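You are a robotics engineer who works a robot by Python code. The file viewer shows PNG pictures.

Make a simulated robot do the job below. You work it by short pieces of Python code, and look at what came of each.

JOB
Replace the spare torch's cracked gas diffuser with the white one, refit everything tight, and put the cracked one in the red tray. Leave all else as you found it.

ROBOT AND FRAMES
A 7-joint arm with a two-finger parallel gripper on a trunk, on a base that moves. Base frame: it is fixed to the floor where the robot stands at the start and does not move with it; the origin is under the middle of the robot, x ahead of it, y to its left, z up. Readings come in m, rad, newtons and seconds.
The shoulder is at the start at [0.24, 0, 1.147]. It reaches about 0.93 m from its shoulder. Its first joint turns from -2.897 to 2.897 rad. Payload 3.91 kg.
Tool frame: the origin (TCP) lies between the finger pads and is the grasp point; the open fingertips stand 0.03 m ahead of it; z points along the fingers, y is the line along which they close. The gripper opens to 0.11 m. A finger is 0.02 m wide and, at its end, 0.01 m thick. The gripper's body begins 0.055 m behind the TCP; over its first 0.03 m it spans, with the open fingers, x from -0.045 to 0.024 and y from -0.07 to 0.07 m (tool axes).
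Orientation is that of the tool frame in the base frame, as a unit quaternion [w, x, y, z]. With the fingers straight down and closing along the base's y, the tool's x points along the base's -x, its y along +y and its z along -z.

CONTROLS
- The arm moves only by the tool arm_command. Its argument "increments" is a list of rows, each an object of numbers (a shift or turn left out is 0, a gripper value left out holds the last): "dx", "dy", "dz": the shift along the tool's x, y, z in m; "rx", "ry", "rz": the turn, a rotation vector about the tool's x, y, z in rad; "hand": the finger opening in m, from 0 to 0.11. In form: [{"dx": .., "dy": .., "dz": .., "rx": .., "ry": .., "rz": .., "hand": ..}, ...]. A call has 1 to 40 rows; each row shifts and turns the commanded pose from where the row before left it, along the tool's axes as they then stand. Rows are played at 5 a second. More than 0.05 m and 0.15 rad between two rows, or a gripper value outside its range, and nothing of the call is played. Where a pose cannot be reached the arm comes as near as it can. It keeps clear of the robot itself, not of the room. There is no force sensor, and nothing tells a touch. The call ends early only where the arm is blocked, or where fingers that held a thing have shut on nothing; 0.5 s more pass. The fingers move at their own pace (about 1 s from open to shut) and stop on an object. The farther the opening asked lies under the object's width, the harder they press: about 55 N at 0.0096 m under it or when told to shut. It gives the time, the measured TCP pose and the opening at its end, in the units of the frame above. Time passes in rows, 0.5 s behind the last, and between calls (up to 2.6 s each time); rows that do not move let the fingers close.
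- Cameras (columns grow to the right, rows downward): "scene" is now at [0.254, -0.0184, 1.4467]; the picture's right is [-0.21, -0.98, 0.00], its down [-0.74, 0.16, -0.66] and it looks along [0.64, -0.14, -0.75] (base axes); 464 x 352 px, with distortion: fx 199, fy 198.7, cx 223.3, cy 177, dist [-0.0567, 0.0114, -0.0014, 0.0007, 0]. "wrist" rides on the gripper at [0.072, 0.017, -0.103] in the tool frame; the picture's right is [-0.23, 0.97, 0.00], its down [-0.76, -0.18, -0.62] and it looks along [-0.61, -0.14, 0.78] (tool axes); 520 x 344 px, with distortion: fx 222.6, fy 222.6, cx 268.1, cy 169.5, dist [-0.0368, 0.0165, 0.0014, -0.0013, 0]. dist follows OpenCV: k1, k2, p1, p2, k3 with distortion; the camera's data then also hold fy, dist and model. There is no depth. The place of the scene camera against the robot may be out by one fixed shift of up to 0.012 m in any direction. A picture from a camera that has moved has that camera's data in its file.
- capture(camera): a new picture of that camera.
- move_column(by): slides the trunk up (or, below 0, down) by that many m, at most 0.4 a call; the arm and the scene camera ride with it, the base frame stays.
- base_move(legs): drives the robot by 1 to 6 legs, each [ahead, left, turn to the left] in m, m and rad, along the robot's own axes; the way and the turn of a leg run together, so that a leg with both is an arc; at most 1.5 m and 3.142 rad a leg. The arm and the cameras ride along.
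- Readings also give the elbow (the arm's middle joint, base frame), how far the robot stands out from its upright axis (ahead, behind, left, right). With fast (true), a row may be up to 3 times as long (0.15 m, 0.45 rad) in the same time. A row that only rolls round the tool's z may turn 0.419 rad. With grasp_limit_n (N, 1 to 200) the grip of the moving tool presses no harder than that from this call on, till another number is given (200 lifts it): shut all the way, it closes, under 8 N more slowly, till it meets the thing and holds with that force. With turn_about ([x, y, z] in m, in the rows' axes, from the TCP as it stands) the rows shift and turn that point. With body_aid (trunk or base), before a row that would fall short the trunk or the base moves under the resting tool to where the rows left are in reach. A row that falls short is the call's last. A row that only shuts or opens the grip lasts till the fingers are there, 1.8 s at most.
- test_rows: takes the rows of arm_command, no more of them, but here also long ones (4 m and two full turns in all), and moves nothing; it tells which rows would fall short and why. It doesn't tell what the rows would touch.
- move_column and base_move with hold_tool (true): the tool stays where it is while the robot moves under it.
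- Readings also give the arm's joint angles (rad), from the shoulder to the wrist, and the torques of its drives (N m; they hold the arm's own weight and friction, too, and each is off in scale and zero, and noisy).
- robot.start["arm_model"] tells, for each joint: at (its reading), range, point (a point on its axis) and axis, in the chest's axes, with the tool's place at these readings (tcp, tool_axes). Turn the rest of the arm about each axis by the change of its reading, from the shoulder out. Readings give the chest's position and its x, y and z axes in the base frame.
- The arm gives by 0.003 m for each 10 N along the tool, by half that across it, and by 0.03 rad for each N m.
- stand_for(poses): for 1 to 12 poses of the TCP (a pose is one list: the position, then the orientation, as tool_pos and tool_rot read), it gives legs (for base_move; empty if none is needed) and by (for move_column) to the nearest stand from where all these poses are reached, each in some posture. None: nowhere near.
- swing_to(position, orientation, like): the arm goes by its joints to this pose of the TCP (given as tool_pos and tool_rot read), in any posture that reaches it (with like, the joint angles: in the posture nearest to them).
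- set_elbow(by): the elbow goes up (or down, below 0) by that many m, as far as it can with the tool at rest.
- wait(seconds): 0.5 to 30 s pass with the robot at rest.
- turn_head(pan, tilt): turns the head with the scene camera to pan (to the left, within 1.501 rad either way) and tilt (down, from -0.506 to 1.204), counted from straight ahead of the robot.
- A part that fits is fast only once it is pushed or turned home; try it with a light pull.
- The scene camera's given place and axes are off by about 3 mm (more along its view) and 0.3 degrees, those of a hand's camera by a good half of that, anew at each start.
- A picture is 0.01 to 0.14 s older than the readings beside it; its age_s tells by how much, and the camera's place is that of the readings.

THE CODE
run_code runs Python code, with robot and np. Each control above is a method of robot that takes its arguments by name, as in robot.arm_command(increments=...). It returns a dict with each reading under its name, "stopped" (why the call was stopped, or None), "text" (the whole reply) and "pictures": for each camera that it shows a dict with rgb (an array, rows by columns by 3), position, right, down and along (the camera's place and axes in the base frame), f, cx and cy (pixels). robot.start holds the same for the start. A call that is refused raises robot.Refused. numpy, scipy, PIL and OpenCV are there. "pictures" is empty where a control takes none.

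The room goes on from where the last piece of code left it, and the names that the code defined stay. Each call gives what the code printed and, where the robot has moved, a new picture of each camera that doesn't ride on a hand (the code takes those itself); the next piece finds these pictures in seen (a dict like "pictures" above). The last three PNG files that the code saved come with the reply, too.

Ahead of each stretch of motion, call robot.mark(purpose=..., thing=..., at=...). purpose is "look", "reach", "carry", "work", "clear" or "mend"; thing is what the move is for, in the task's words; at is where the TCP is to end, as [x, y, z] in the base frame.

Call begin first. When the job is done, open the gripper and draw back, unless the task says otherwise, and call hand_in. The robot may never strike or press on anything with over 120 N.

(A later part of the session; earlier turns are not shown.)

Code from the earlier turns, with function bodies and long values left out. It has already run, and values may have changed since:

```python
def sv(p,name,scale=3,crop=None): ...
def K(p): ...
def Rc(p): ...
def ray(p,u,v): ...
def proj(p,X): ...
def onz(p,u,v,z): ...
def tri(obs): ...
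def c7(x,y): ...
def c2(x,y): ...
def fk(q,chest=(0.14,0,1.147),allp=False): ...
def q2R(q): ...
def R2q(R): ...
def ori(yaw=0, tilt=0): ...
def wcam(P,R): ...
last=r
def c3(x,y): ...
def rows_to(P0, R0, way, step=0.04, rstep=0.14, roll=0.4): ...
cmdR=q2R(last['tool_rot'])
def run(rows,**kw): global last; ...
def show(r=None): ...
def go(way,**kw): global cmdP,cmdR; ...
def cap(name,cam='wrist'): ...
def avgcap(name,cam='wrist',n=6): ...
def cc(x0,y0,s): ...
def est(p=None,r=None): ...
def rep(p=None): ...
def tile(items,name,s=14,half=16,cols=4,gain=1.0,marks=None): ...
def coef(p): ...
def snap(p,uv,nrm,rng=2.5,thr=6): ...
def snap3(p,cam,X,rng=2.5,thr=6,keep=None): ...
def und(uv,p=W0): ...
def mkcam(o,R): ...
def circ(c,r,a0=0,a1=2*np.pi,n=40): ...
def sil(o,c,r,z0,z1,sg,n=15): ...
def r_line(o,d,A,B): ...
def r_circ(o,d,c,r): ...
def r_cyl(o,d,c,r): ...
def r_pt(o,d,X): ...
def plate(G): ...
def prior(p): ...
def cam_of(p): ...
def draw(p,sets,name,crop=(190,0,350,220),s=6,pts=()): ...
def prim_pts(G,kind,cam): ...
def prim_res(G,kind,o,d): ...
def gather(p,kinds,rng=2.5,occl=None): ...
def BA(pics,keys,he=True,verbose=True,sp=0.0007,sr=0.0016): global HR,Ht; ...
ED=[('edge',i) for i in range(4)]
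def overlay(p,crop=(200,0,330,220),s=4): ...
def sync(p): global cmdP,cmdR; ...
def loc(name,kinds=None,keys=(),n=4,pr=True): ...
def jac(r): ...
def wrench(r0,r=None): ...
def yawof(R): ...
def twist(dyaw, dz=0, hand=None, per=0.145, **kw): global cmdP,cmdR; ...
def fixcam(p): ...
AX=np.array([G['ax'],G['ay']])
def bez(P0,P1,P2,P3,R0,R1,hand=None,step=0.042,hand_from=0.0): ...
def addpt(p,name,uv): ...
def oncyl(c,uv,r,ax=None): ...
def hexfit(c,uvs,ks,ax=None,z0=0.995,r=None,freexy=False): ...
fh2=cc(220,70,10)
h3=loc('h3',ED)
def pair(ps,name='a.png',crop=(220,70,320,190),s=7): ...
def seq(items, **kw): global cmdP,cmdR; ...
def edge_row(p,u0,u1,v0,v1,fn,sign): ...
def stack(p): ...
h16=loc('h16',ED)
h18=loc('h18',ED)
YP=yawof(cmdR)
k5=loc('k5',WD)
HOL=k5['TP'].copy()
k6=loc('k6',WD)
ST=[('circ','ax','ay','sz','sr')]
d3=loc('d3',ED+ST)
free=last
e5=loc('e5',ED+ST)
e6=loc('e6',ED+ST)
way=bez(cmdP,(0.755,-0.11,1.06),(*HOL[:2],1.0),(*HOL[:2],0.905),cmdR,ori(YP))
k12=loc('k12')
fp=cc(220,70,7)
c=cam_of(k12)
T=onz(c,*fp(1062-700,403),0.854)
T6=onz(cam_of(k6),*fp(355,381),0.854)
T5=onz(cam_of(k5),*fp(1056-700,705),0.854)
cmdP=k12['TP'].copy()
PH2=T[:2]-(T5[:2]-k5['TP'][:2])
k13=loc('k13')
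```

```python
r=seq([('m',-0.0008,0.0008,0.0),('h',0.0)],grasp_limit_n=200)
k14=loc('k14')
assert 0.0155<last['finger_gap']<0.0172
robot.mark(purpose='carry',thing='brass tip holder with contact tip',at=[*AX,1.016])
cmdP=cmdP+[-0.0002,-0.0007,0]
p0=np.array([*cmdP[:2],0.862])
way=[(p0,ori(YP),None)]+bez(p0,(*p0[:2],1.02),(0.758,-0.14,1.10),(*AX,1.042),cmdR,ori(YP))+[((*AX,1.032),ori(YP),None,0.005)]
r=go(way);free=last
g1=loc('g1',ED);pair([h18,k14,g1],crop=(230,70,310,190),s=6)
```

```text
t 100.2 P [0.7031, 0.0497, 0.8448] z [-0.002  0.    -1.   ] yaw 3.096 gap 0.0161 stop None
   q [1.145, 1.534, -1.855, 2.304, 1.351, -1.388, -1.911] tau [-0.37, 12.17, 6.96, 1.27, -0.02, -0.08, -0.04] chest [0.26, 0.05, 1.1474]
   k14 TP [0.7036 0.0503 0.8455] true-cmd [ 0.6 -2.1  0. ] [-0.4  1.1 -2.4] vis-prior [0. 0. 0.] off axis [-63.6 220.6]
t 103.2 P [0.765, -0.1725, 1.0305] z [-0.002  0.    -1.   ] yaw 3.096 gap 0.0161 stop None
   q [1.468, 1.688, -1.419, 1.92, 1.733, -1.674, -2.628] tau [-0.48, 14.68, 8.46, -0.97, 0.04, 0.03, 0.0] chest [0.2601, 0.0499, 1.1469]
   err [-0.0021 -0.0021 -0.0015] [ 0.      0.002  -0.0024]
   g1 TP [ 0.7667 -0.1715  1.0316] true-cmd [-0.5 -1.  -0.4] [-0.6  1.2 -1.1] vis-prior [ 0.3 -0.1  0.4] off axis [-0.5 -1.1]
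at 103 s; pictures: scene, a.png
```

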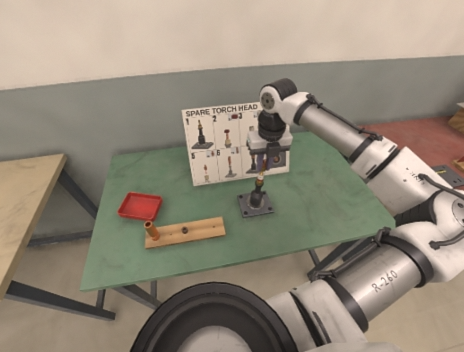

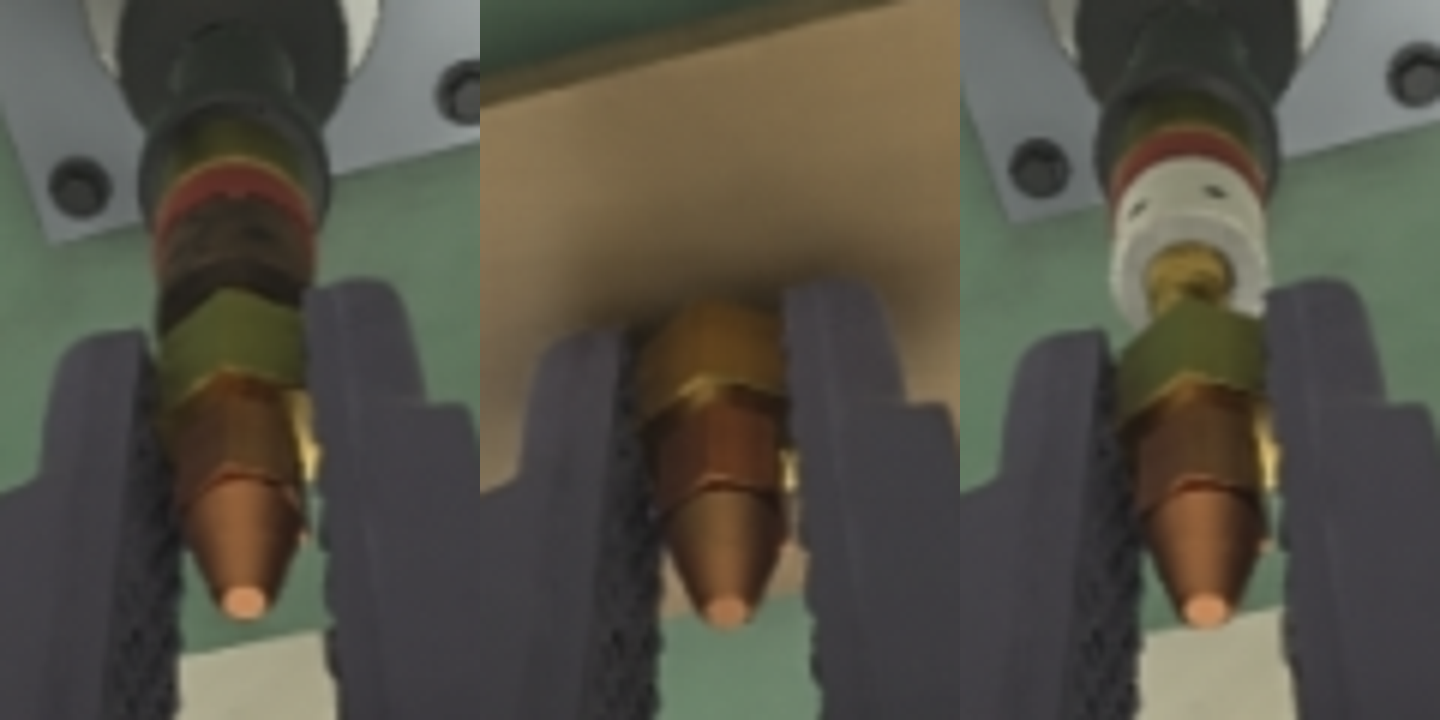

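```python
cmdP=g1['TP'].copy()
TG=AX+[0.0009,0]
r=go([((*TG,1.0215),ori(YP),None,0.005)]);free=last
g2=loc('g2',ED)
e=g2['TP'][:2]-TG
if np.linalg.norm(e)>0.0004: cmdP[:2]+=0.7*e
r=go([((*TG,1.0145),ori(YP),None,0.0025)]);print(wrench(free))
g3=loc('g3',ED);pair([h18,g2,g3],crop=(230,70,310,190),s=6);print(stack(g3))
```

```text
t 104.1 P [0.7685, -0.1705, 1.0211] z [-0.002  0.    -1.   ] yaw 3.098 gap 0.0161 stop None
   q [1.463, 1.674, -1.435, 1.922, 1.716, -1.663, -2.625] tau [-0.3, 14.87, 8.58, -1.22, -0.05, -0.01, -0.01] chest [0.2601, 0.05, 1.1469]
   err [ 0.0005 -0.0001 -0.0004] [ 0.      0.002  -0.0004]
   g2 TP [ 0.7683 -0.1701  1.0217] true-cmd [0.2 0.3 0.2] [-0.4  1.7 -0.4] vis-prior [ 0.2 -0.6  0.7] off axis [1.  0.3]
t 104.9 P [0.7667, -0.1707, 1.016] z [-0.    -0.002 -1.   ] yaw 3.096 gap 0.0161 stop None
   q [1.466, 1.676, -1.452, 1.927, 1.709, -1.646, -2.625] tau [-0.06, 13.33, 7.1, -0.37, 0.29, -0.3, -0.04] chest [0.2595, 0.0509, 1.1487]
   err [-0.0013 -0.0003  0.0015] [-0.002   0.     -0.0024]
[-2.88  0.77 -3.81  0.03 -0.19  0.03]
   g3 TP [ 0.7677 -0.17    1.0171] true-cmd [-0.4  0.5  2.6] [-1.7 -1.7 -1.4] vis-prior [0.5 0.2 0.4] off axis [0.4 0.4]
rows 103.62 174.00 red 0.9587 tip 1.0265 diff 67.80
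at 105 s; pictures: scene, a.png
```

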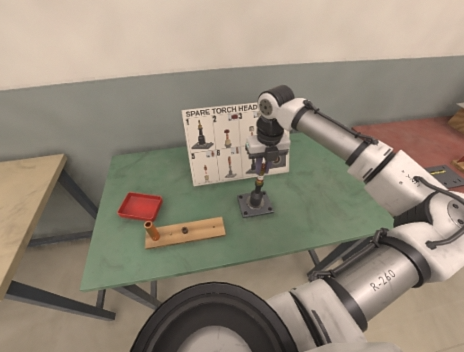

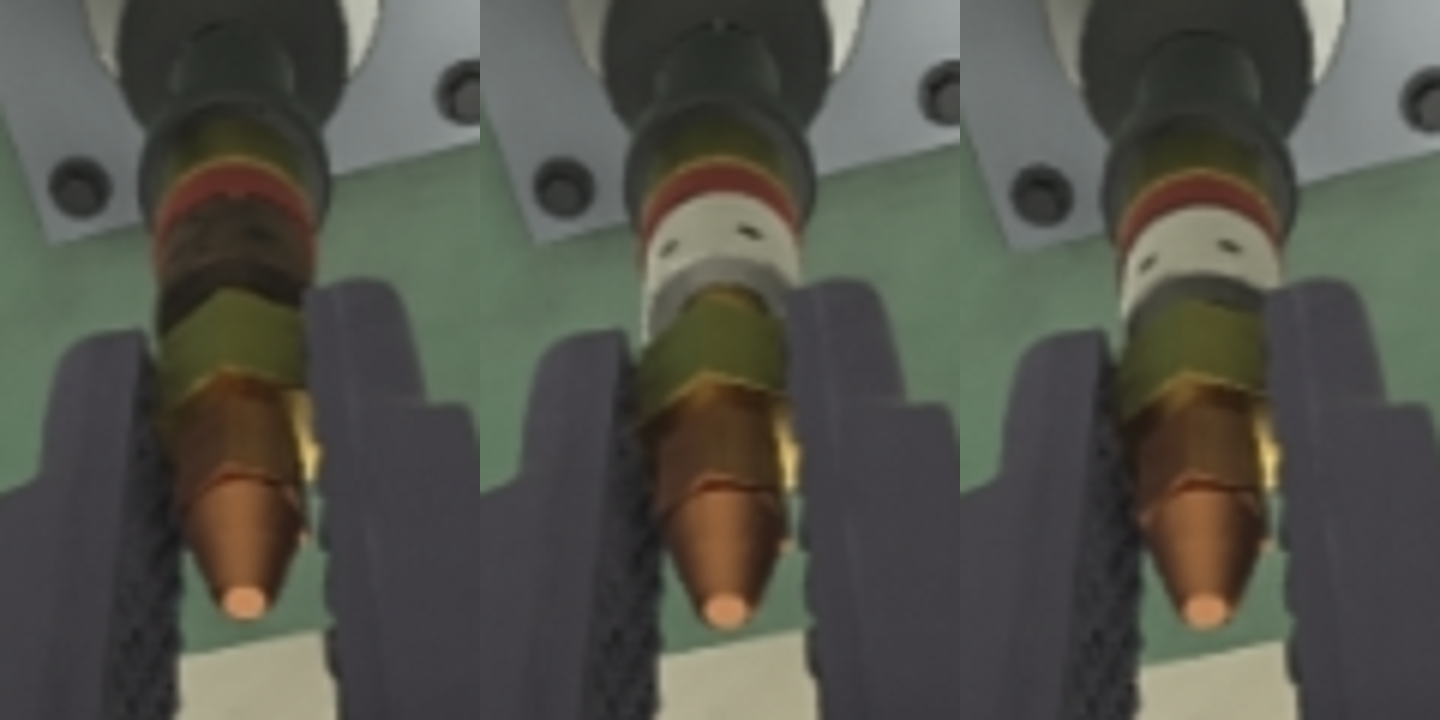

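```python
robot.mark(purpose='work',thing='brass tip holder with contact tip',at=[*AX,1.0095])
r=go([((*(AX+[0.0003,-0.0002]),1.0142),ori(YP-0.9),None)]);print(wrench(free))
assert abs(last['joint torques'][6])<0.2
r=twist(-(5.236-0.9),-0.001,per=0.37);print(wrench(free))
g4=loc('g4',ED);print(stack(g4));pair([h16,g4])
```

```text
t 106.7 P [0.7666, -0.1709, 1.0158] z [-0.0009 -0.0018 -1.    ] yaw 2.193 gap 0.0161 stop None
   q [1.471, 1.714, -1.478, 1.927, 1.738, -1.607, -1.73] tau [-0.12, 14.31, 7.0, -0.91, 0.13, -0.14, -0.02] chest [0.2595, 0.0509, 1.1484]
   err [-0.0008 -0.0003  0.0016] [-0.0018  0.0009 -0.0051]
[-0.71  0.01 -3.28  0.08  0.06  0.01]
t 109.5 P [0.7665, -0.1714, 1.0146] z [ 0.  0. -1.] yaw -2.144 gap 0.0161 stop None
   q [1.477, 1.901, -1.607, 1.927, 1.869, -1.426, 2.567] tau [-0.5, 13.56, 6.61, -1.74, 0.29, -0.06, -0.01] chest [0.2597, 0.0491, 1.1478]
[ 4.01 -1.7  -4.16  0.63  1.01 -0.  ]
   g4 TP [ 0.7675 -0.1698  1.0155] true-cmd [0.1 0.8 2.3] [ 0.7 -0.1 -6.1] vis-prior [0.6 0.9 0.5] off axis [0.3 0.5]
rows 105.06 173.85 red 0.9592 tip 1.0243 diff 65.15
at 109 s; pictures: scene, a.png
```

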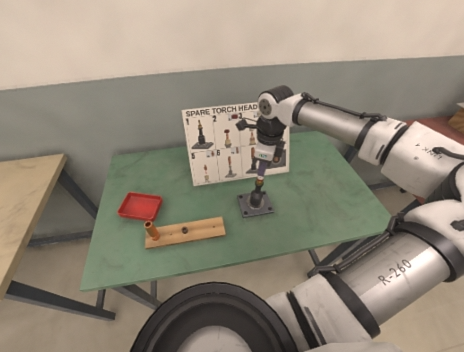

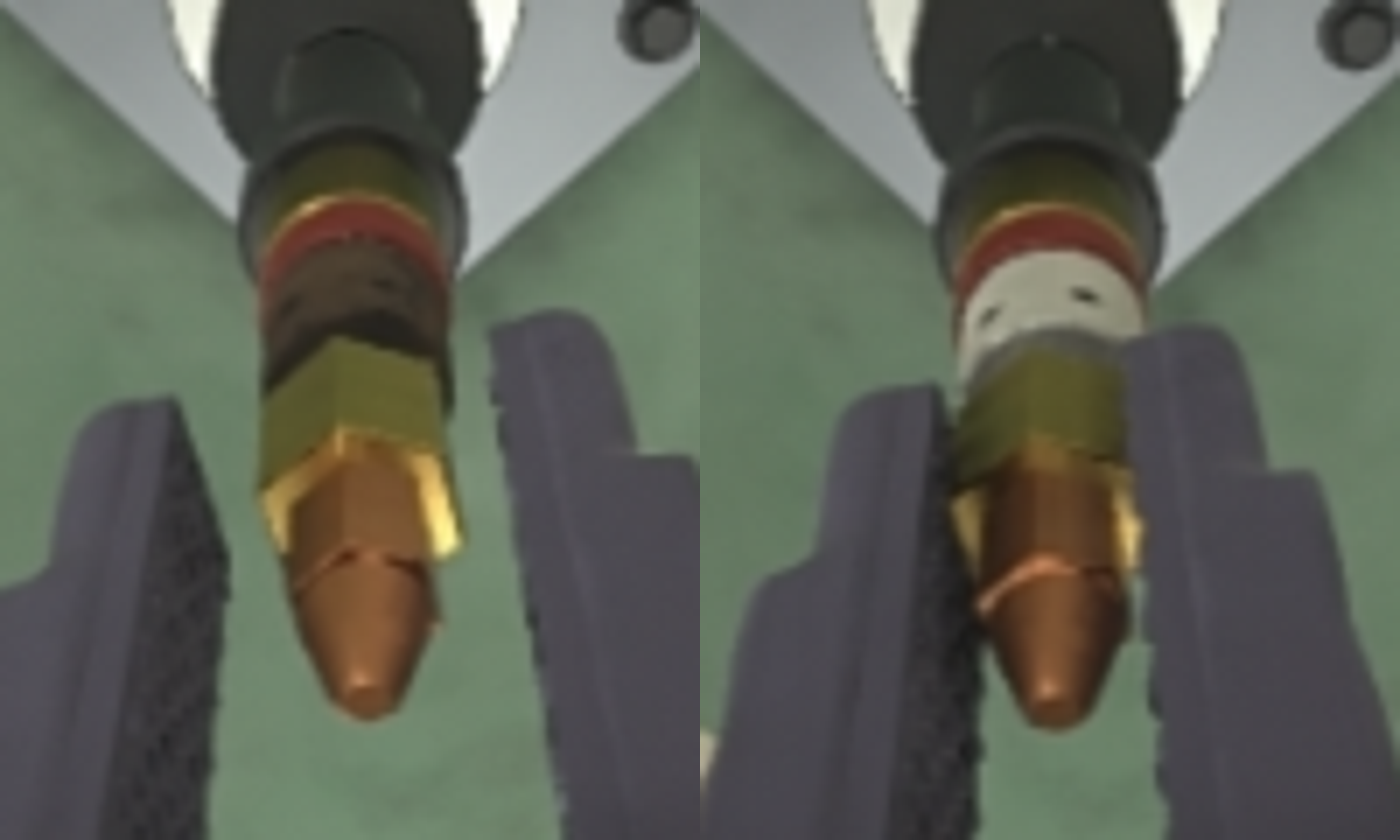

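```python
r=seq([('m',0,0,0.0022),('m',0,0,0.0022)]);wr=wrench(h16['r']);print(wr)
g5=loc('g5',ED);print(stack(g5))
if wr[2]>3:
    r=seq([('m',-0.0003,0,-0.0024),('h',0.028),('t',5.236,-0.0005,0.41)])
    g6=loc('g6',ED);print(stack(g6));free=last;pair([g5,g6])
```

```text
t 110.0 P [0.7666, -0.1714, 1.0146] z [-0.001   0.0018 -1.    ] yaw -2.143 gap 0.0161 stop None
   q [1.477, 1.901, -1.606, 1.929, 1.871, -1.428, 2.566] tau [0.07, 16.05, 10.65, -2.65, 0.13, -0.13, -0.11] chest [0.2605, 0.0487, 1.1469]
[-0.54  0.24  7.53  0.03  0.12  0.02]
   g5 TP [ 0.7676 -0.1699  1.0153] true-cmd [ 0.1  0.7 -2.3] [ 1.3  1.6 -3.9] vis-prior [0.6 0.6 0.7] off axis [0.4 0.5]
rows 104.98 173.82 red 0.9590 tip 1.0242 diff 65.17
t 113.7 P [0.7664, -0.1712, 1.0148] z [-0.002 -0.002 -1.   ] yaw 3.096 gap 0.028 stop None
   q [1.456, 1.597, -1.403, 1.929, 1.655, -1.721, -2.616] tau [-0.54, 14.55, 8.5, -0.17, -0.02, -0.02, -0.02] chest [0.2612, 0.049, 1.1488]
   g6 TP [ 0.7676 -0.1701  1.0159] true-cmd [0.4 0.5 1.2] [-0.8  1.2 -0. ] vis-prior [0.1 0.4 0.7] off axis [0.4 0.2]
rows 103.73 173.27 red 0.9581 tip 1.0247 diff 66.56
at 114 s; pictures: scene, a.png
```

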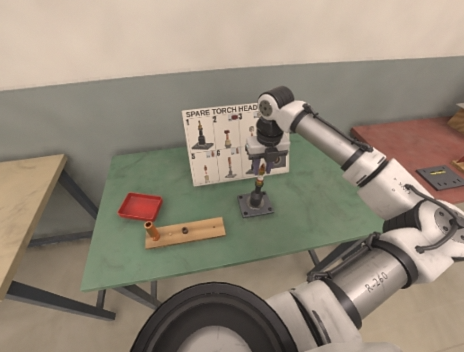

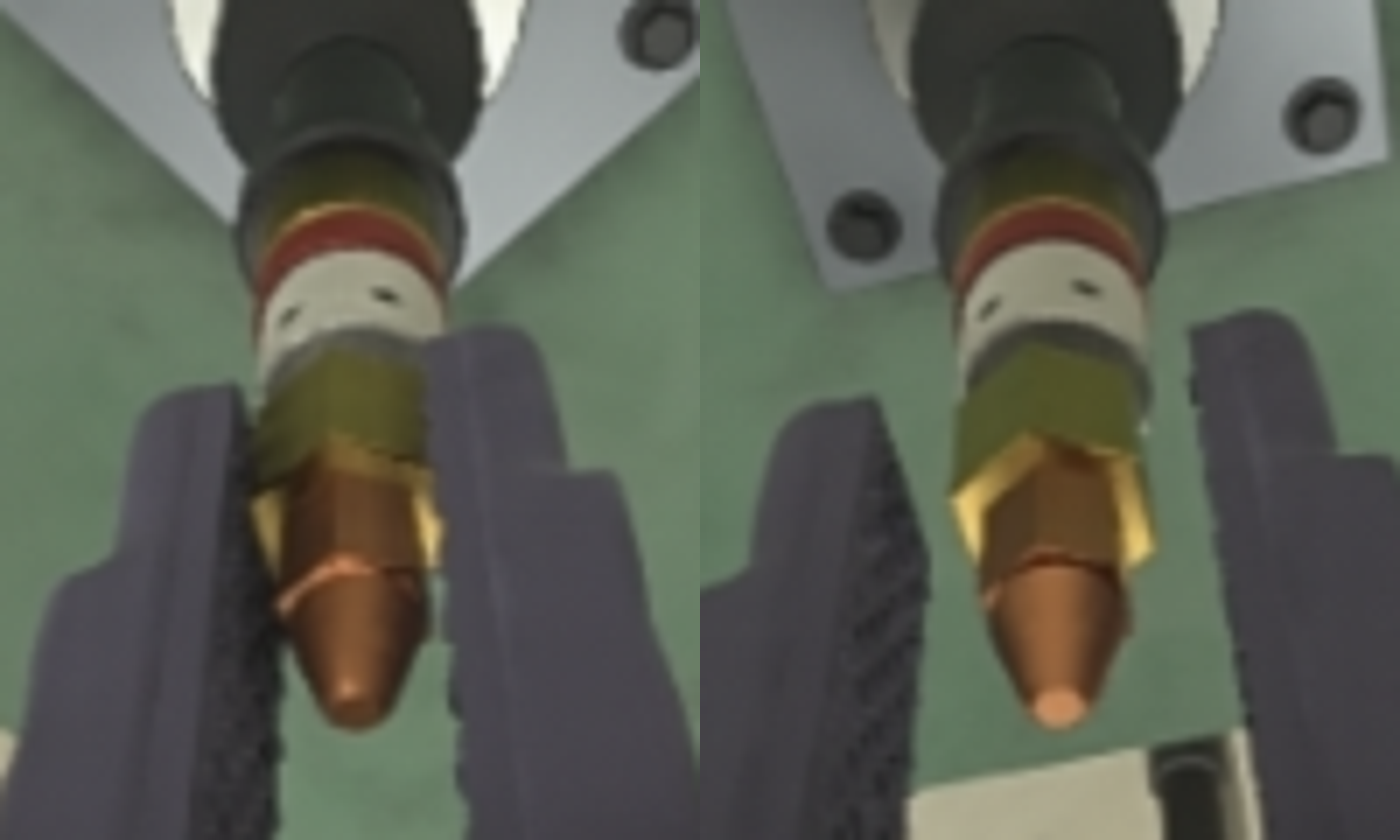

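```python
for i in range(2):
    r=seq([('h',0.0),('t',-5.236,-0.00125,0.38)]);print(wrench(h16['r']))
    a=loc('g7_%d'%i,ED);print(stack(a))
    assert r['stopped'] is None and abs(last['joint torques'][6])<0.2 and last['finger_gap']<0.017
    r=seq([('h',0.028),('t',5.236,0,0.41)])
    b=loc('g8_%d'%i,ED);print(stack(b));free=last
    assert np.linalg.norm(b['TP'][:2]-AX)<0.0014
pair([a,b])
```

```text
t 117.5 P [0.7673, -0.1708, 1.0141] z [-0.0018 -0.001  -1.    ] yaw -2.140 gap 0.0162 stop None
   q [1.477, 1.892, -1.606, 1.929, 1.861, -1.429, 2.567] tau [-0.6, 13.61, 7.68, -2.26, 0.02, 0.05, -0.02] chest [0.2598, 0.049, 1.1465]
[ 2.93  0.25 -1.36 -0.01  0.62 -0.07]
   g7_0 TP [ 0.7675 -0.1701  1.0143] true-cmd [0.4 0.5 0.9] [-0.5  0.4 -3.1] vis-prior [0.  0.5 0.6] off axis [0.3 0.3]
rows 105.09 173.41 red 0.9587 tip 1.0231 diff 64.35
t 121.2 P [0.767, -0.1704, 1.0144] z [-0.0001 -0.006  -1.    ] yaw 3.098 gap 0.0285 stop None
   q [1.456, 1.587, -1.396, 1.932, 1.644, -1.731, -2.615] tau [-0.09, 15.31, 8.36, -0.4, 0.01, -0.05, 0.0] chest [0.2595, 0.0489, 1.1476]
   g8_0 TP [ 0.7674 -0.1699  1.0147] true-cmd [0.2 0.7 1.3] [-3.2 -0.7  0.7] vis-prior [0.9 0.8 0.7] off axis [0.2 0.5]
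rows 103.91 172.64 red 0.9577 tip 1.0233 diff 65.61
t 125.1 P [0.7678, -0.1715, 1.0119] z [ 0.0027 -0.0008 -1.    ] yaw -2.143 gap 0.0164 stop None
   q [1.478, 1.885, -1.6, 1.93, 1.855, -1.435, 2.571] tau [-1.36, 14.04, 8.03, -1.15, 0.62, 0.4, -0.02] chest [0.2603, 0.049, 1.1469]
[ 0.91  3.16 -0.75  0.06  0.15 -0.07]
   g7_1 TP [ 0.7673 -0.1703  1.0137] true-cmd [0.2 0.3 1.5] [-0.5 -1.3 -4.7] vis-prior [-0.1  0.1  0.6] off axis [0.1 0. ]
rows 105.18 172.07 red 0.9588 tip 1.0216 diff 62.80
t 128.8 P [0.7666, -0.1706, 1.0131] z [-0.0001 -0.004  -1.    ] yaw 3.096 gap 0.0284 stop None
   q [1.456, 1.606, -1.405, 1.93, 1.66, -1.716, -2.616] tau [-0.45, 14.37, 8.27, -0.76, 0.11, -0.02, -0.08] chest [0.2593, 0.0495, 1.1456]
   g8_1 TP [ 0.7673 -0.1698  1.0135] true-cmd [0.1 0.8 1.3] [-3.4  1.1  0.1] vis-prior [ 0.  -0.   0.6] off axis [0.1 0.5]
rows 104.68 172.84 red 0.9584 tip 1.0224 diff 64.01
at 129 s; pictures: scene, a.png
```

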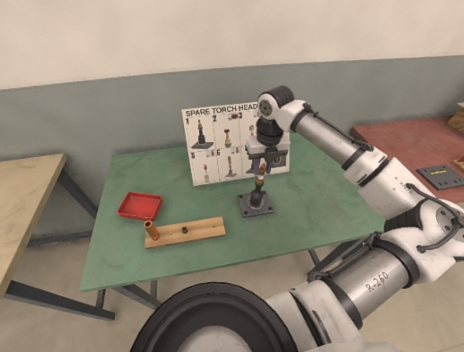

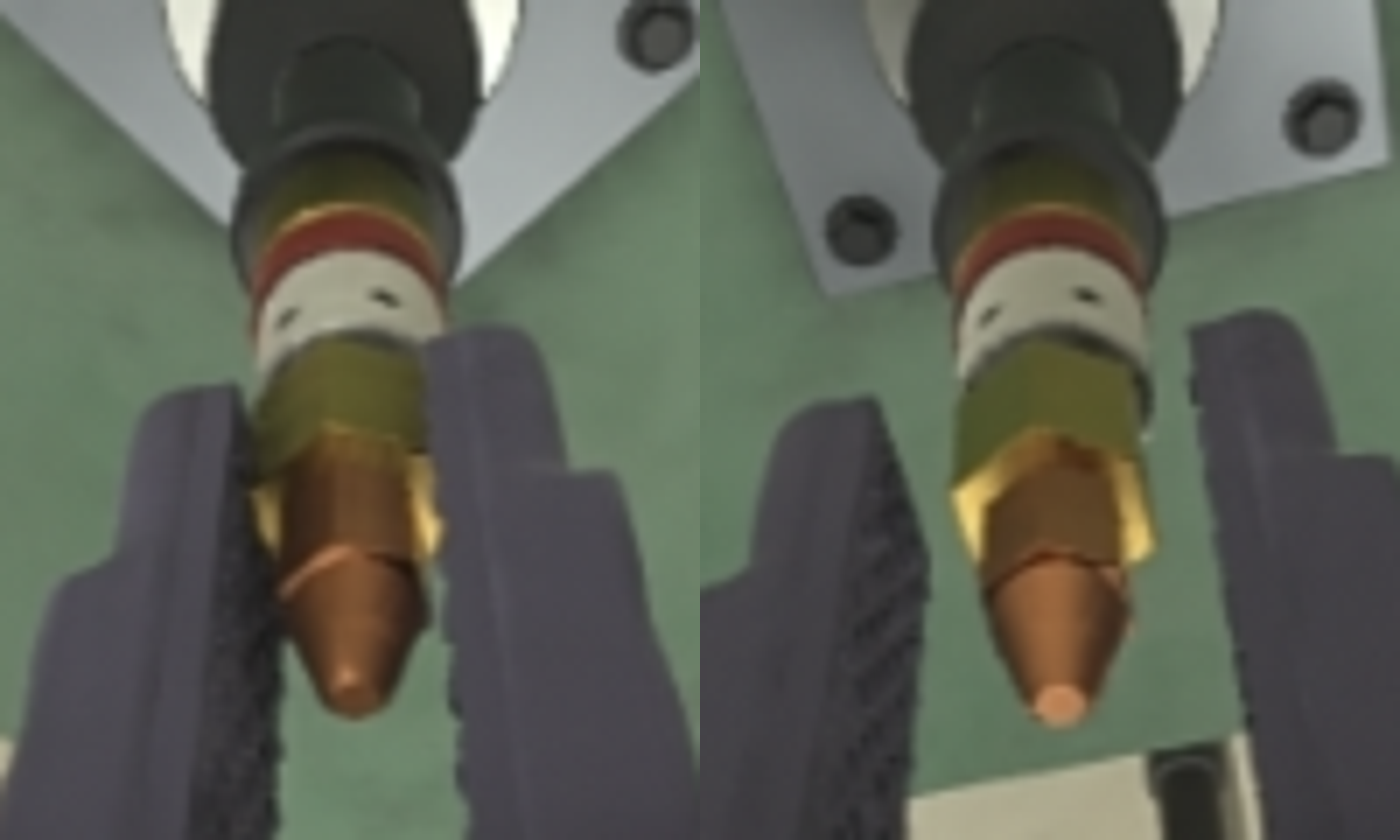

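```python
r=seq([('h',0.0),('t',-5.236,-0.00125,0.38)]);print(wrench(h16['r']))
a=loc('g9',ED);print(stack(a))
assert r['stopped'] is None and abs(last['joint torques'][6])<0.2 and last['finger_gap']<0.017
r=seq([('h',0.028),('t',5.236,-0.0003,0.41)])
b=loc('g10',ED);print(stack(b));free=last
pair([a,b])
```

```text
t 132.7 P [0.766, -0.1713, 1.0103] z [ 0.001  -0.0018 -1.    ] yaw -2.144 gap 0.0162 stop None
   q [1.477, 1.869, -1.595, 1.932, 1.841, -1.447, 2.578] tau [-1.18, 13.92, 8.05, -0.75, 0.62, 0.43, -0.02] chest [0.2609, 0.0498, 1.1466]
[-0.84  3.69 -0.99 -0.03 -0.23 -0.07]
   g9 TP [ 0.7673 -0.1701  1.0118] true-cmd [0.2 0.6 0.8] [-2.7 -0.1 -5.2] vis-prior [0.  0.2 0.6] off axis [0.1 0.3]
rows 106.06 173.10 red 0.9584 tip 1.0203 diff 61.95
t 136.4 P [0.7668, -0.1707, 1.0108] z [-0.002  0.002 -1.   ] yaw 3.098 gap 0.0283 stop None
   q [1.454, 1.592, -1.403, 1.927, 1.653, -1.721, -2.62] tau [-0.49, 14.73, 8.4, -0.77, 0.03, -0.07, 0.0] chest [0.259, 0.0506, 1.1465]
   g10 TP [ 0.7682 -0.1695  1.0115] true-cmd [1.  1.1 0.9] [2.6 0.7 2.2] vis-prior [ 1.1 -0.3  0.5] off axis [1.  0.8]
rows 106.70 174.80 red 0.9583 tip 1.0211 diff 62.78
at 136 s; pictures: scene, a.png
```

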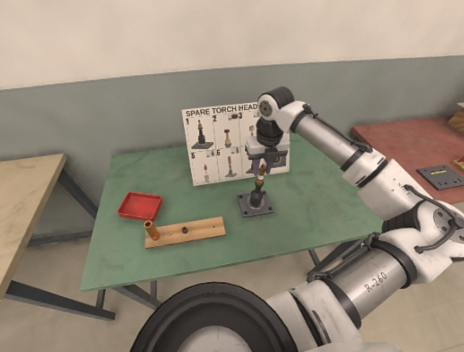

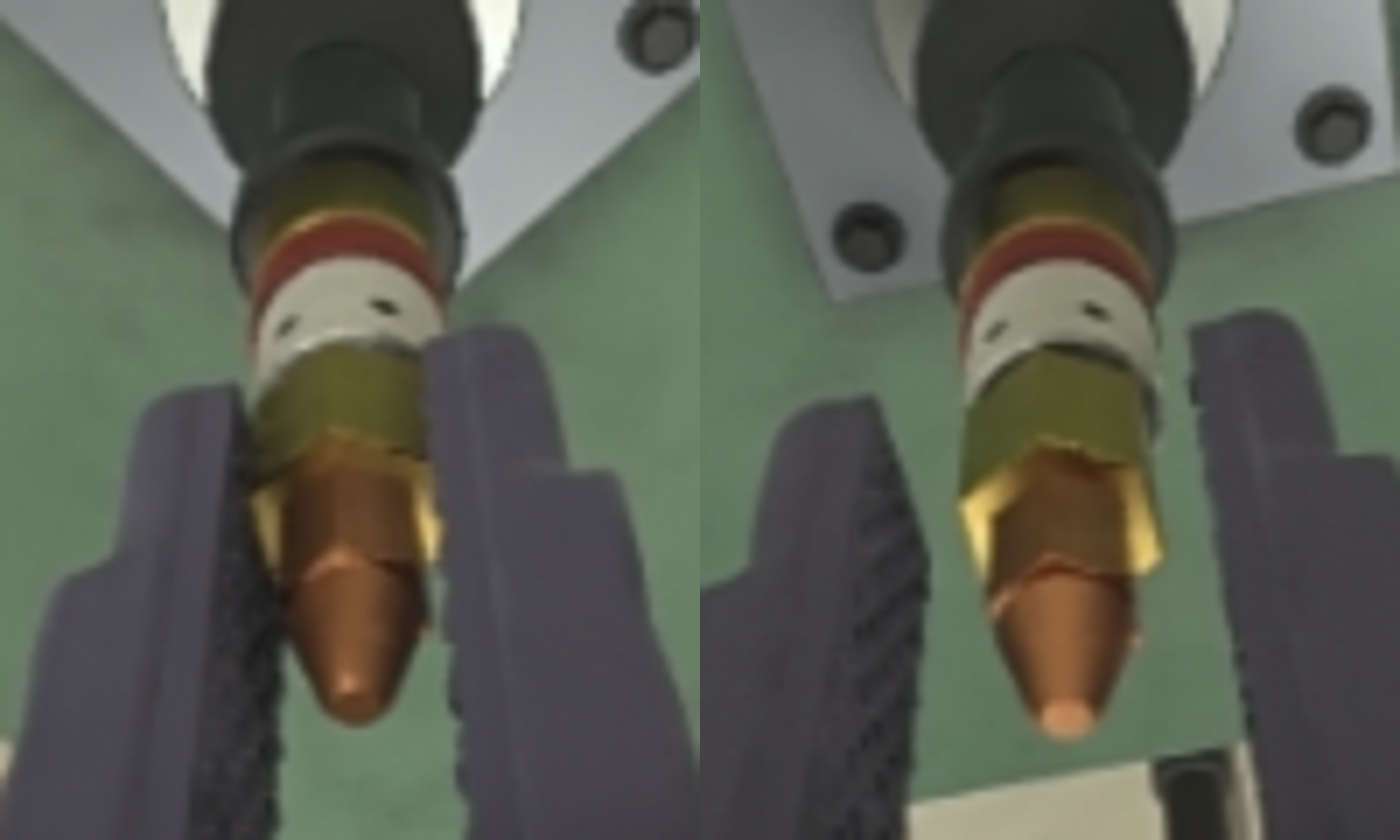

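```python
r=seq([('m',-0.0008,-0.0008,-0.0003),('m',0,0,0),('h',0.0),('t',-3.85,-0.0009,0.36)],grasp_limit_n=22);tot=3.85
def lag(): return float((q2R(last['tool_rot'])*cmdR.inv()).as_rotvec()[2])
print('tot',np.degrees(tot),'lag',lag())
while last['joint torques'][6]<0.07 and last['finger_gap']<0.0171 and tot<5.2:
    r=twist(-0.24,0,per=0.125);tot+=0.24;print('tot',np.degrees(tot),'lag',lag())
a=loc('g11',ED);print(stack(a));pair([h3,a])
```

```text
t 140.5 P [0.7672, -0.1729, 1.0096] z [ 0.0011 -0.0026 -1.    ] yaw -0.754 gap 0.0168 stop None
   q [1.475, 1.751, -1.515, 1.93, 1.756, -1.559, 1.215] tau [0.88, 14.74, 7.82, -0.95, 0.21, -0.58, -0.05] chest [0.2592, 0.0505, 1.1466]
tot 220.58875112536694 lag -0.0015577919126257616
t 141.3 P [0.7671, -0.173, 1.0095] z [ 0.0035 -0.0019 -1.    ] yaw -0.994 gap 0.0168 stop None
   q [1.477, 1.765, -1.527, 1.932, 1.765, -1.541, 1.449] tau [0.7, 14.86, 7.29, -0.83, 0.48, -0.84, 0.0] chest [0.2602, 0.0507, 1.1473]
tot 234.3397382085067 lag -0.0023558002913849144
t 142.0 P [0.7669, -0.173, 1.0095] z [ 0.0033 -0.0023 -1.    ] yaw -1.233 gap 0.0168 stop None
   q [1.478, 1.787, -1.541, 1.934, 1.78, -1.52, 1.684] tau [0.6, 15.56, 8.19, -1.32, 0.47, -0.71, 0.13] chest [0.2604, 0.0506, 1.1469]
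tot 248.09072529164646 lag -0.0005655403449907639
   g11 TP [ 0.7672 -0.1706  1.01  ] true-cmd [0.8 0.9 0.5] [-2.5 -2.3  1.5] vis-prior [-0.1  0.3  0.1] off axis [-0.  -0.2]
rows 106.50 173.53 red 0.9587 tip 1.0195 diff 60.84
at 142 s; pictures: scene, a.png
```

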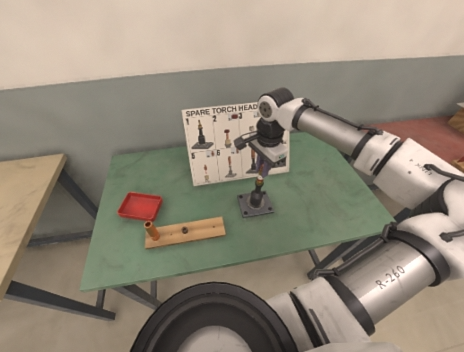

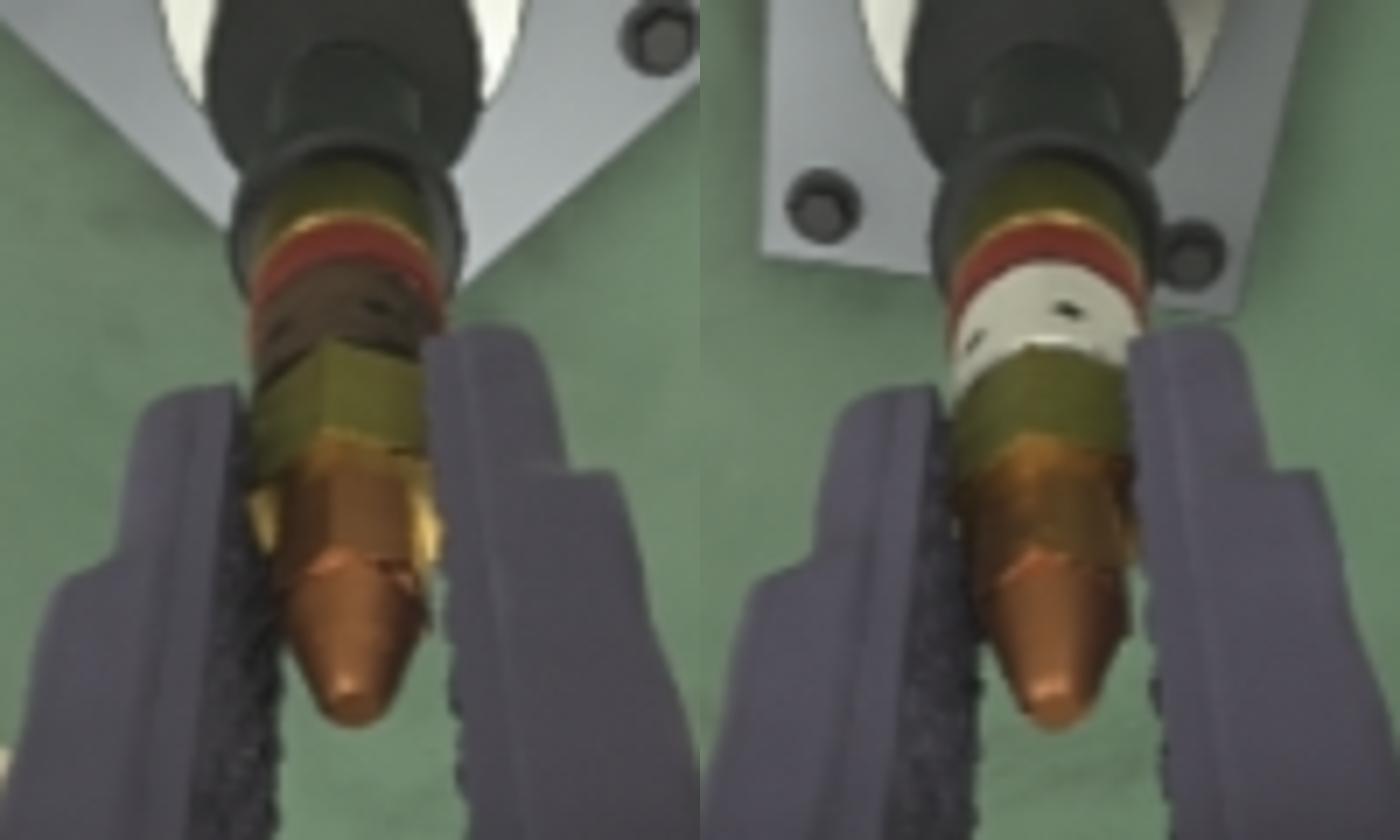

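```python
for i in range(3):
    r=twist(-0.08,0,grasp_limit_n=35);tot+=0.08;print('tot',np.degrees(tot),'lag',lag())
    if last['joint torques'][6]>0.33 or last['finger_gap']>0.0172: break
b=loc('g12',ED);print(stack(b));pair([a,b])
```

```text
t 142.6 P [0.7668, -0.1729, 1.0094] z [ 0.0063 -0.0049 -1.    ] yaw -1.310 gap 0.0167 stop None
   q [1.48, 1.789, -1.543, 1.936, 1.78, -1.517, 1.763] tau [0.8, 14.52, 7.46, -1.26, 0.51, -0.72, 0.2] chest [0.2602, 0.0507, 1.1471]
tot 252.67438765269304 lag 0.0022225315494165117
t 143.2 P [0.7668, -0.1729, 1.0094] z [ 0.0021 -0.0069 -1.    ] yaw -1.387 gap 0.0167 stop None
   q [1.478, 1.792, -1.545, 1.936, 1.782, -1.515, 1.838] tau [0.88, 14.73, 7.5, -1.36, 0.57, -0.82, 0.36] chest [0.2602, 0.0507, 1.147]
tot 257.25805001373965 lag 0.005369018296620737
   g12 TP [ 0.7671 -0.17    1.0099] true-cmd [0.8 1.4 0.5] [-5.1 -2.7  7.7] vis-prior [ 0.2 -0.3  0.3] off axis [-0.1  0.3]
rows 106.53 173.91 red 0.9577 tip 1.0191 diff 61.44
at 143 s; pictures: scene, a.png
```

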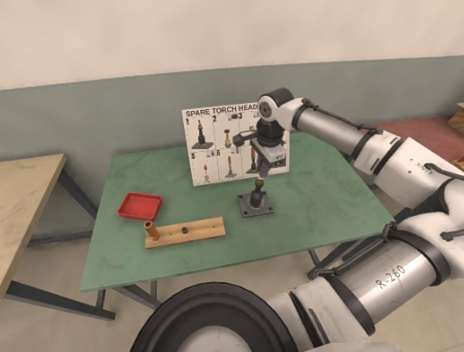

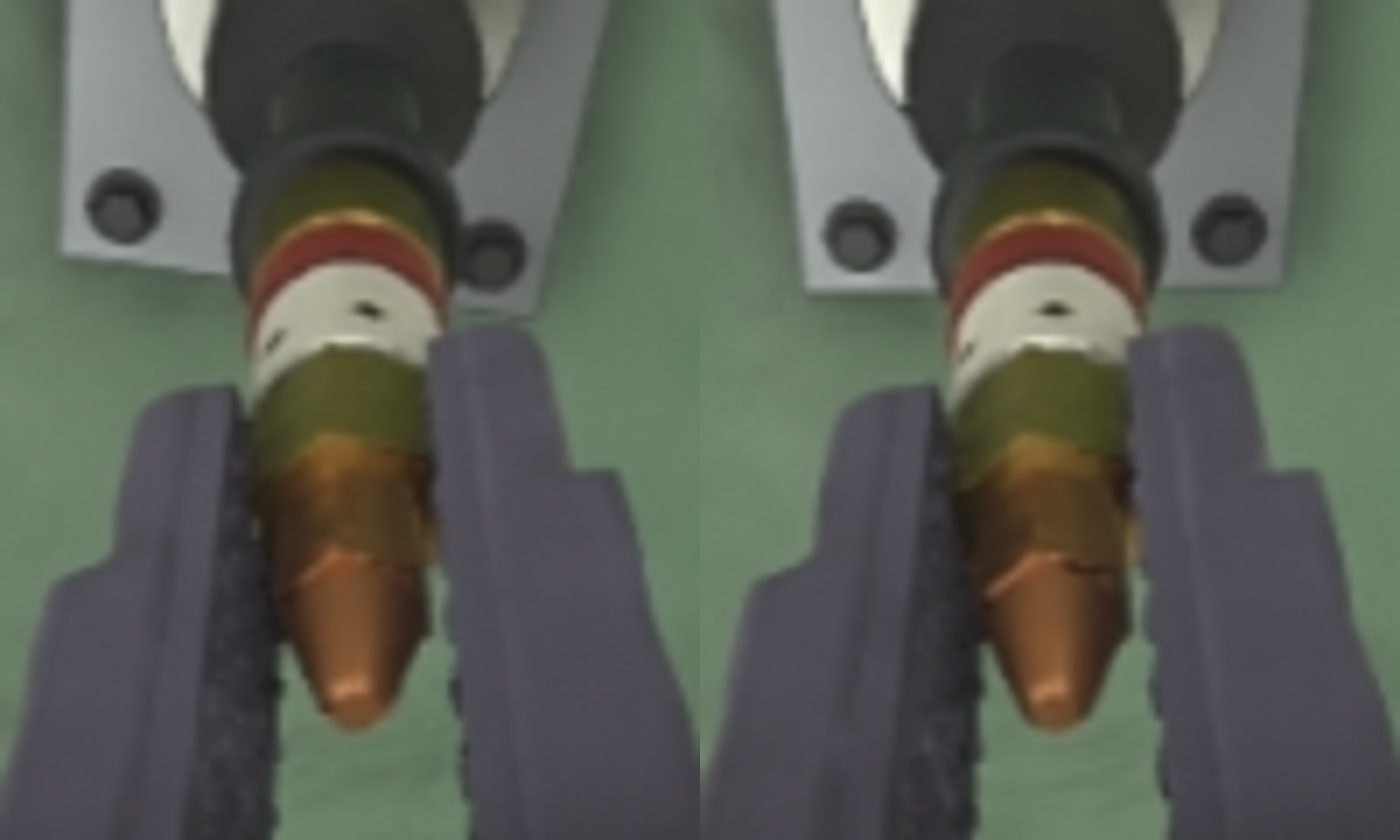

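```python
for i in range(3):
    r=twist(-0.08,0,grasp_limit_n=55);tot+=0.08;print('tot',np.degrees(tot),'lag',lag())
    if last['joint torques'][6]>0.58 or last['finger_gap']>0.0174: break
c_=loc('g13',ED);print(stack(c_));pair([b,c_])
```

```text
t 143.8 P [0.7668, -0.1728, 1.0094] z [ 0.0045 -0.004  -1.    ] yaw -1.460 gap 0.0163 stop None
   q [1.48, 1.796, -1.546, 1.936, 1.784, -1.511, 1.911] tau [1.28, 14.53, 7.46, -1.07, 0.3, -0.53, 0.38] chest [0.2602, 0.0507, 1.147]
tot 261.84171237478625 lag 0.011601383952309668
t 144.5 P [0.7668, -0.1728, 1.0094] z [ 0.0029 -0.0056 -1.    ] yaw -1.537 gap 0.0163 stop None
   q [1.478, 1.81, -1.557, 1.936, 1.794, -1.497, 1.986] tau [0.59, 14.69, 6.96, -1.87, 0.63, -0.82, 0.62] chest [0.2602, 0.0506, 1.147]
tot 266.4253747358328 lag 0.015174948820782073
   g13 TP [ 0.767  -0.1701  1.0103] true-cmd [0.6 1.4 0.9] [-4.7 -3.4 16.1] vis-prior [-0.  -0.3  0.3] off axis [-0.2  0.3]
rows 106.96 173.97 red 0.9590 tip 1.0197 diff 60.72
at 144 s; pictures: scene, a.png
```

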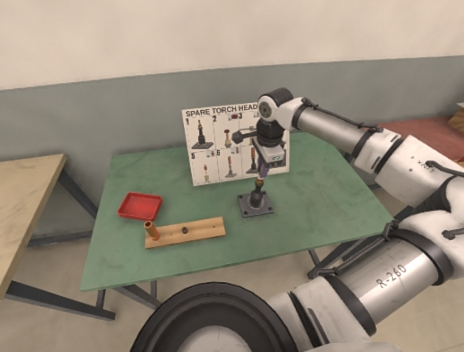

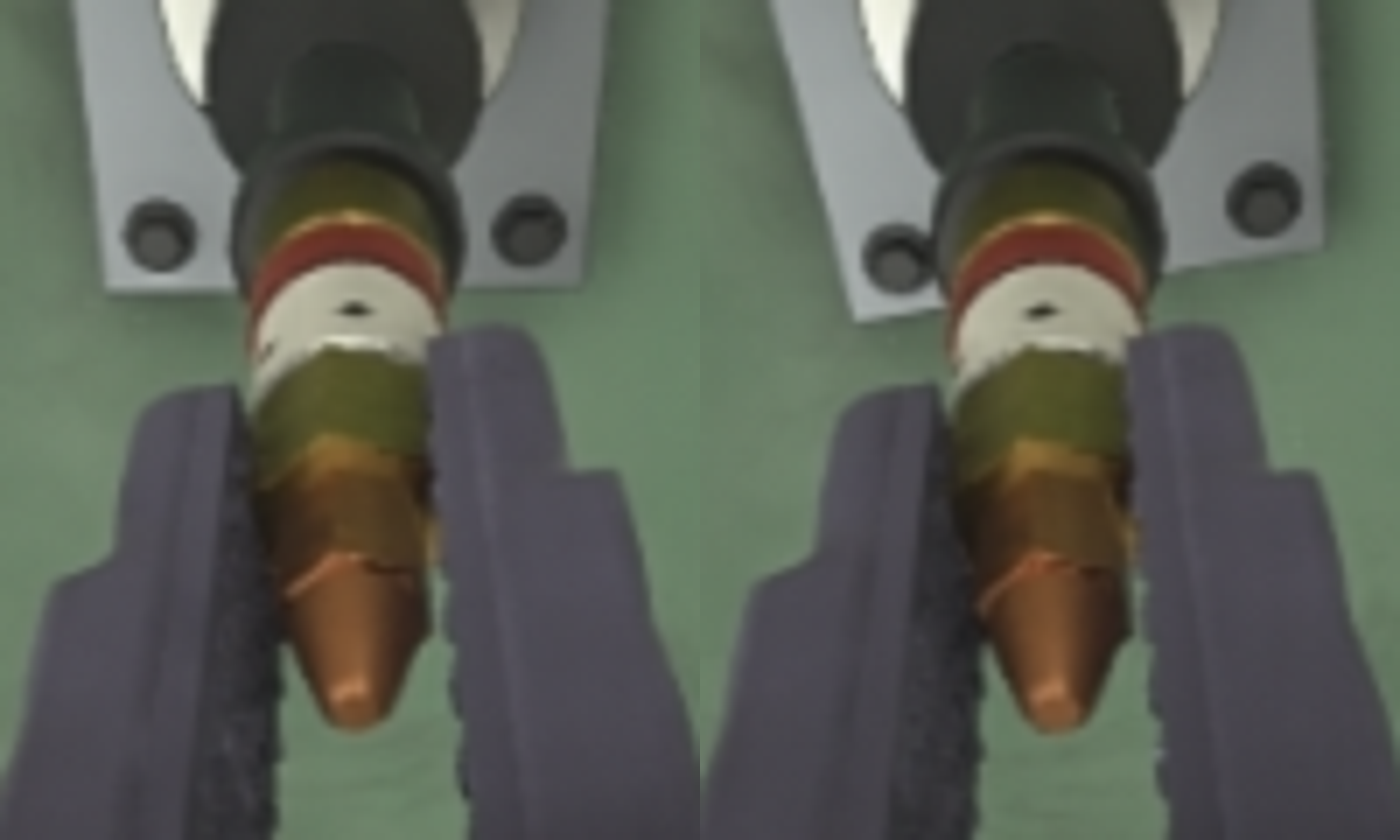

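```python
Y2=yawof(cmdR)
robot.mark(purpose='reach',thing='contact tip',at=[*AX,1.0265])
cmdP=cmdP+[0.0005,0.0006,0.0007]
r=go([(cmdP.copy(),cmdR,0.024),((*AX,1.0268),ori(Y2+0.05),0.024,0.009)])
g14=loc('g14',ED);print(stack(g14));free=last;sv(g14,'a.png',10,(220,70,320,190))
```

```text
t 146.0 P [0.765, -0.1701, 1.0271] z [ 0.0044 -0.0041 -1.    ] yaw -1.507 gap 0.0245 stop None
   q [1.482, 1.824, -1.522, 1.93, 1.819, -1.525, 1.955] tau [-0.67, 14.8, 8.31, -2.43, 0.11, -0.12, -0.05] chest [0.26, 0.0507, 1.147]
   err [-0.0021  0.0003  0.0003] [-0.0041 -0.0044 -0.0051]
   g14 TP [ 0.7659 -0.169   1.0269] true-cmd [-1.3  1.4  0.1] [-4.6 -4.  -4.7] vis-prior [ 0.  -0.5  0.3] off axis [-1.4  1.3]
rows 99.47 157.08 red 0.9591 tip 1.0193 diff 60.23
at 146 s; pictures: scene, a.png
```

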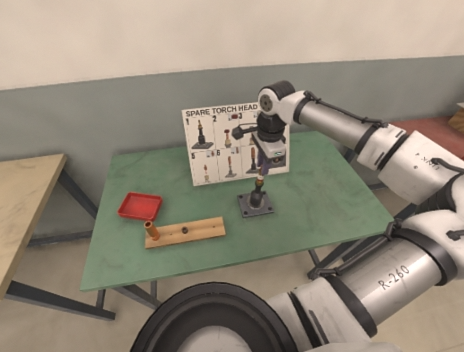

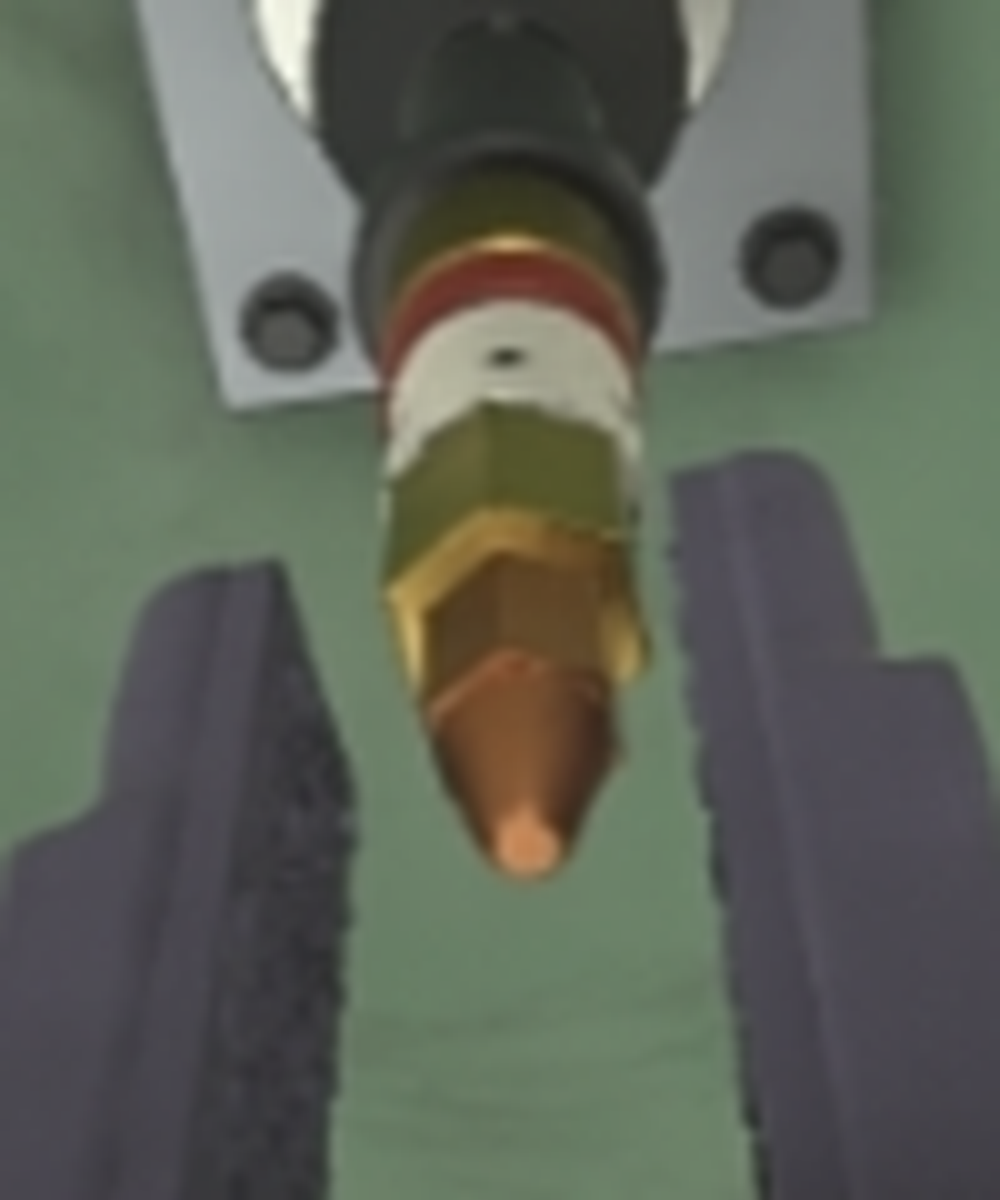

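```python
c=cam_of(g14);hf=hexfit(c,np.array([fh2(*a) for a in[(487,507),(386,590),(630,537),(652,660)]]),[0,1,-1,-2]);print(hf)
Y3=np.radians(hf['ang']-120);print(Y3,yawof(g14['TR']))
assert abs(Y3-yawof(g14['TR']))<0.1
cmdP=cmdP+[-0.0012,0.0011,0]
robot.mark(purpose='work',thing='contact tip',at=[*AX,1.0265])
r=go([((*AX,1.0262),ori(Y3),0.02),((*AX,1.0262),ori(Y3),0.02)])
r=seq([('h',0.0)],grasp_limit_n=45);g15=loc('g15',ED)
assert 0.009<last['finger_gap']<0.014
for i in range(3):
    r=twist(-0.08,0);print('lag',lag())
    if last['joint torques'][6]>0.24: break
g16=loc('g16',ED);print(stack(g16));pair([g15,g16])
```

```text
{'z': np.float64(0.9929), 'r': np.float64(0.0097), 'ang': np.float64(34.2), 'off': array([-0.,  0.]), 'rms': np.float64(0.22)}
-1.4974924982111346 -1.5067323157004107
t 146.6 P [0.768, -0.1731, 1.0262] z [-0.0056 -0.003  -1.    ] yaw -1.499 gap 0.0205 stop None
   q [1.473, 1.822, -1.525, 1.916, 1.82, -1.534, 1.939] tau [0.0, 14.42, 8.16, -1.73, 0.03, 0.0, -0.01] chest [0.2599, 0.0507, 1.147]
   err [ 0.0009 -0.0027  0.    ] [-0.003   0.0056 -0.0011]
t 147.5 P [0.7667, -0.171, 1.026] z [-0.0041 -0.0044 -1.    ] yaw -1.500 gap 0.0107 stop None
   q [1.477, 1.82, -1.525, 1.92, 1.819, -1.531, 1.941] tau [-0.94, 14.14, 8.48, -3.19, -0.39, 0.53, -0.1] chest [0.2598, 0.0507, 1.147]
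   g15 TP [ 0.7676 -0.1705  1.0262] true-cmd [ 0.4 -0.1 -0. ] [-3.6  2.7 -1. ] vis-prior [ 0.1 -0.6  0.4] off axis [ 0.4 -0.2]
t 148.1 P [0.7668, -0.1714, 1.026] z [-0.0042 -0.0042 -1.    ] yaw -1.568 gap 0.0108 stop None
   q [1.475, 1.824, -1.527, 1.918, 1.822, -1.531, 2.009] tau [-1.02, 14.72, 8.53, -3.08, -0.13, 0.63, 0.3] chest [0.2597, 0.0507, 1.1471]
lag 0.009524995260191925
   g16 TP [ 0.7673 -0.1705  1.0264] true-cmd [ 0.2 -0.1  0.2] [-4.7  4.4 10.6] vis-prior [ 0.1 -0.2  0.4] off axis [ 0.1 -0.2]
rows 97.53 155.53 red 0.9580 tip 1.0190 diff 60.99
at 148 s; pictures: scene, a.png
```

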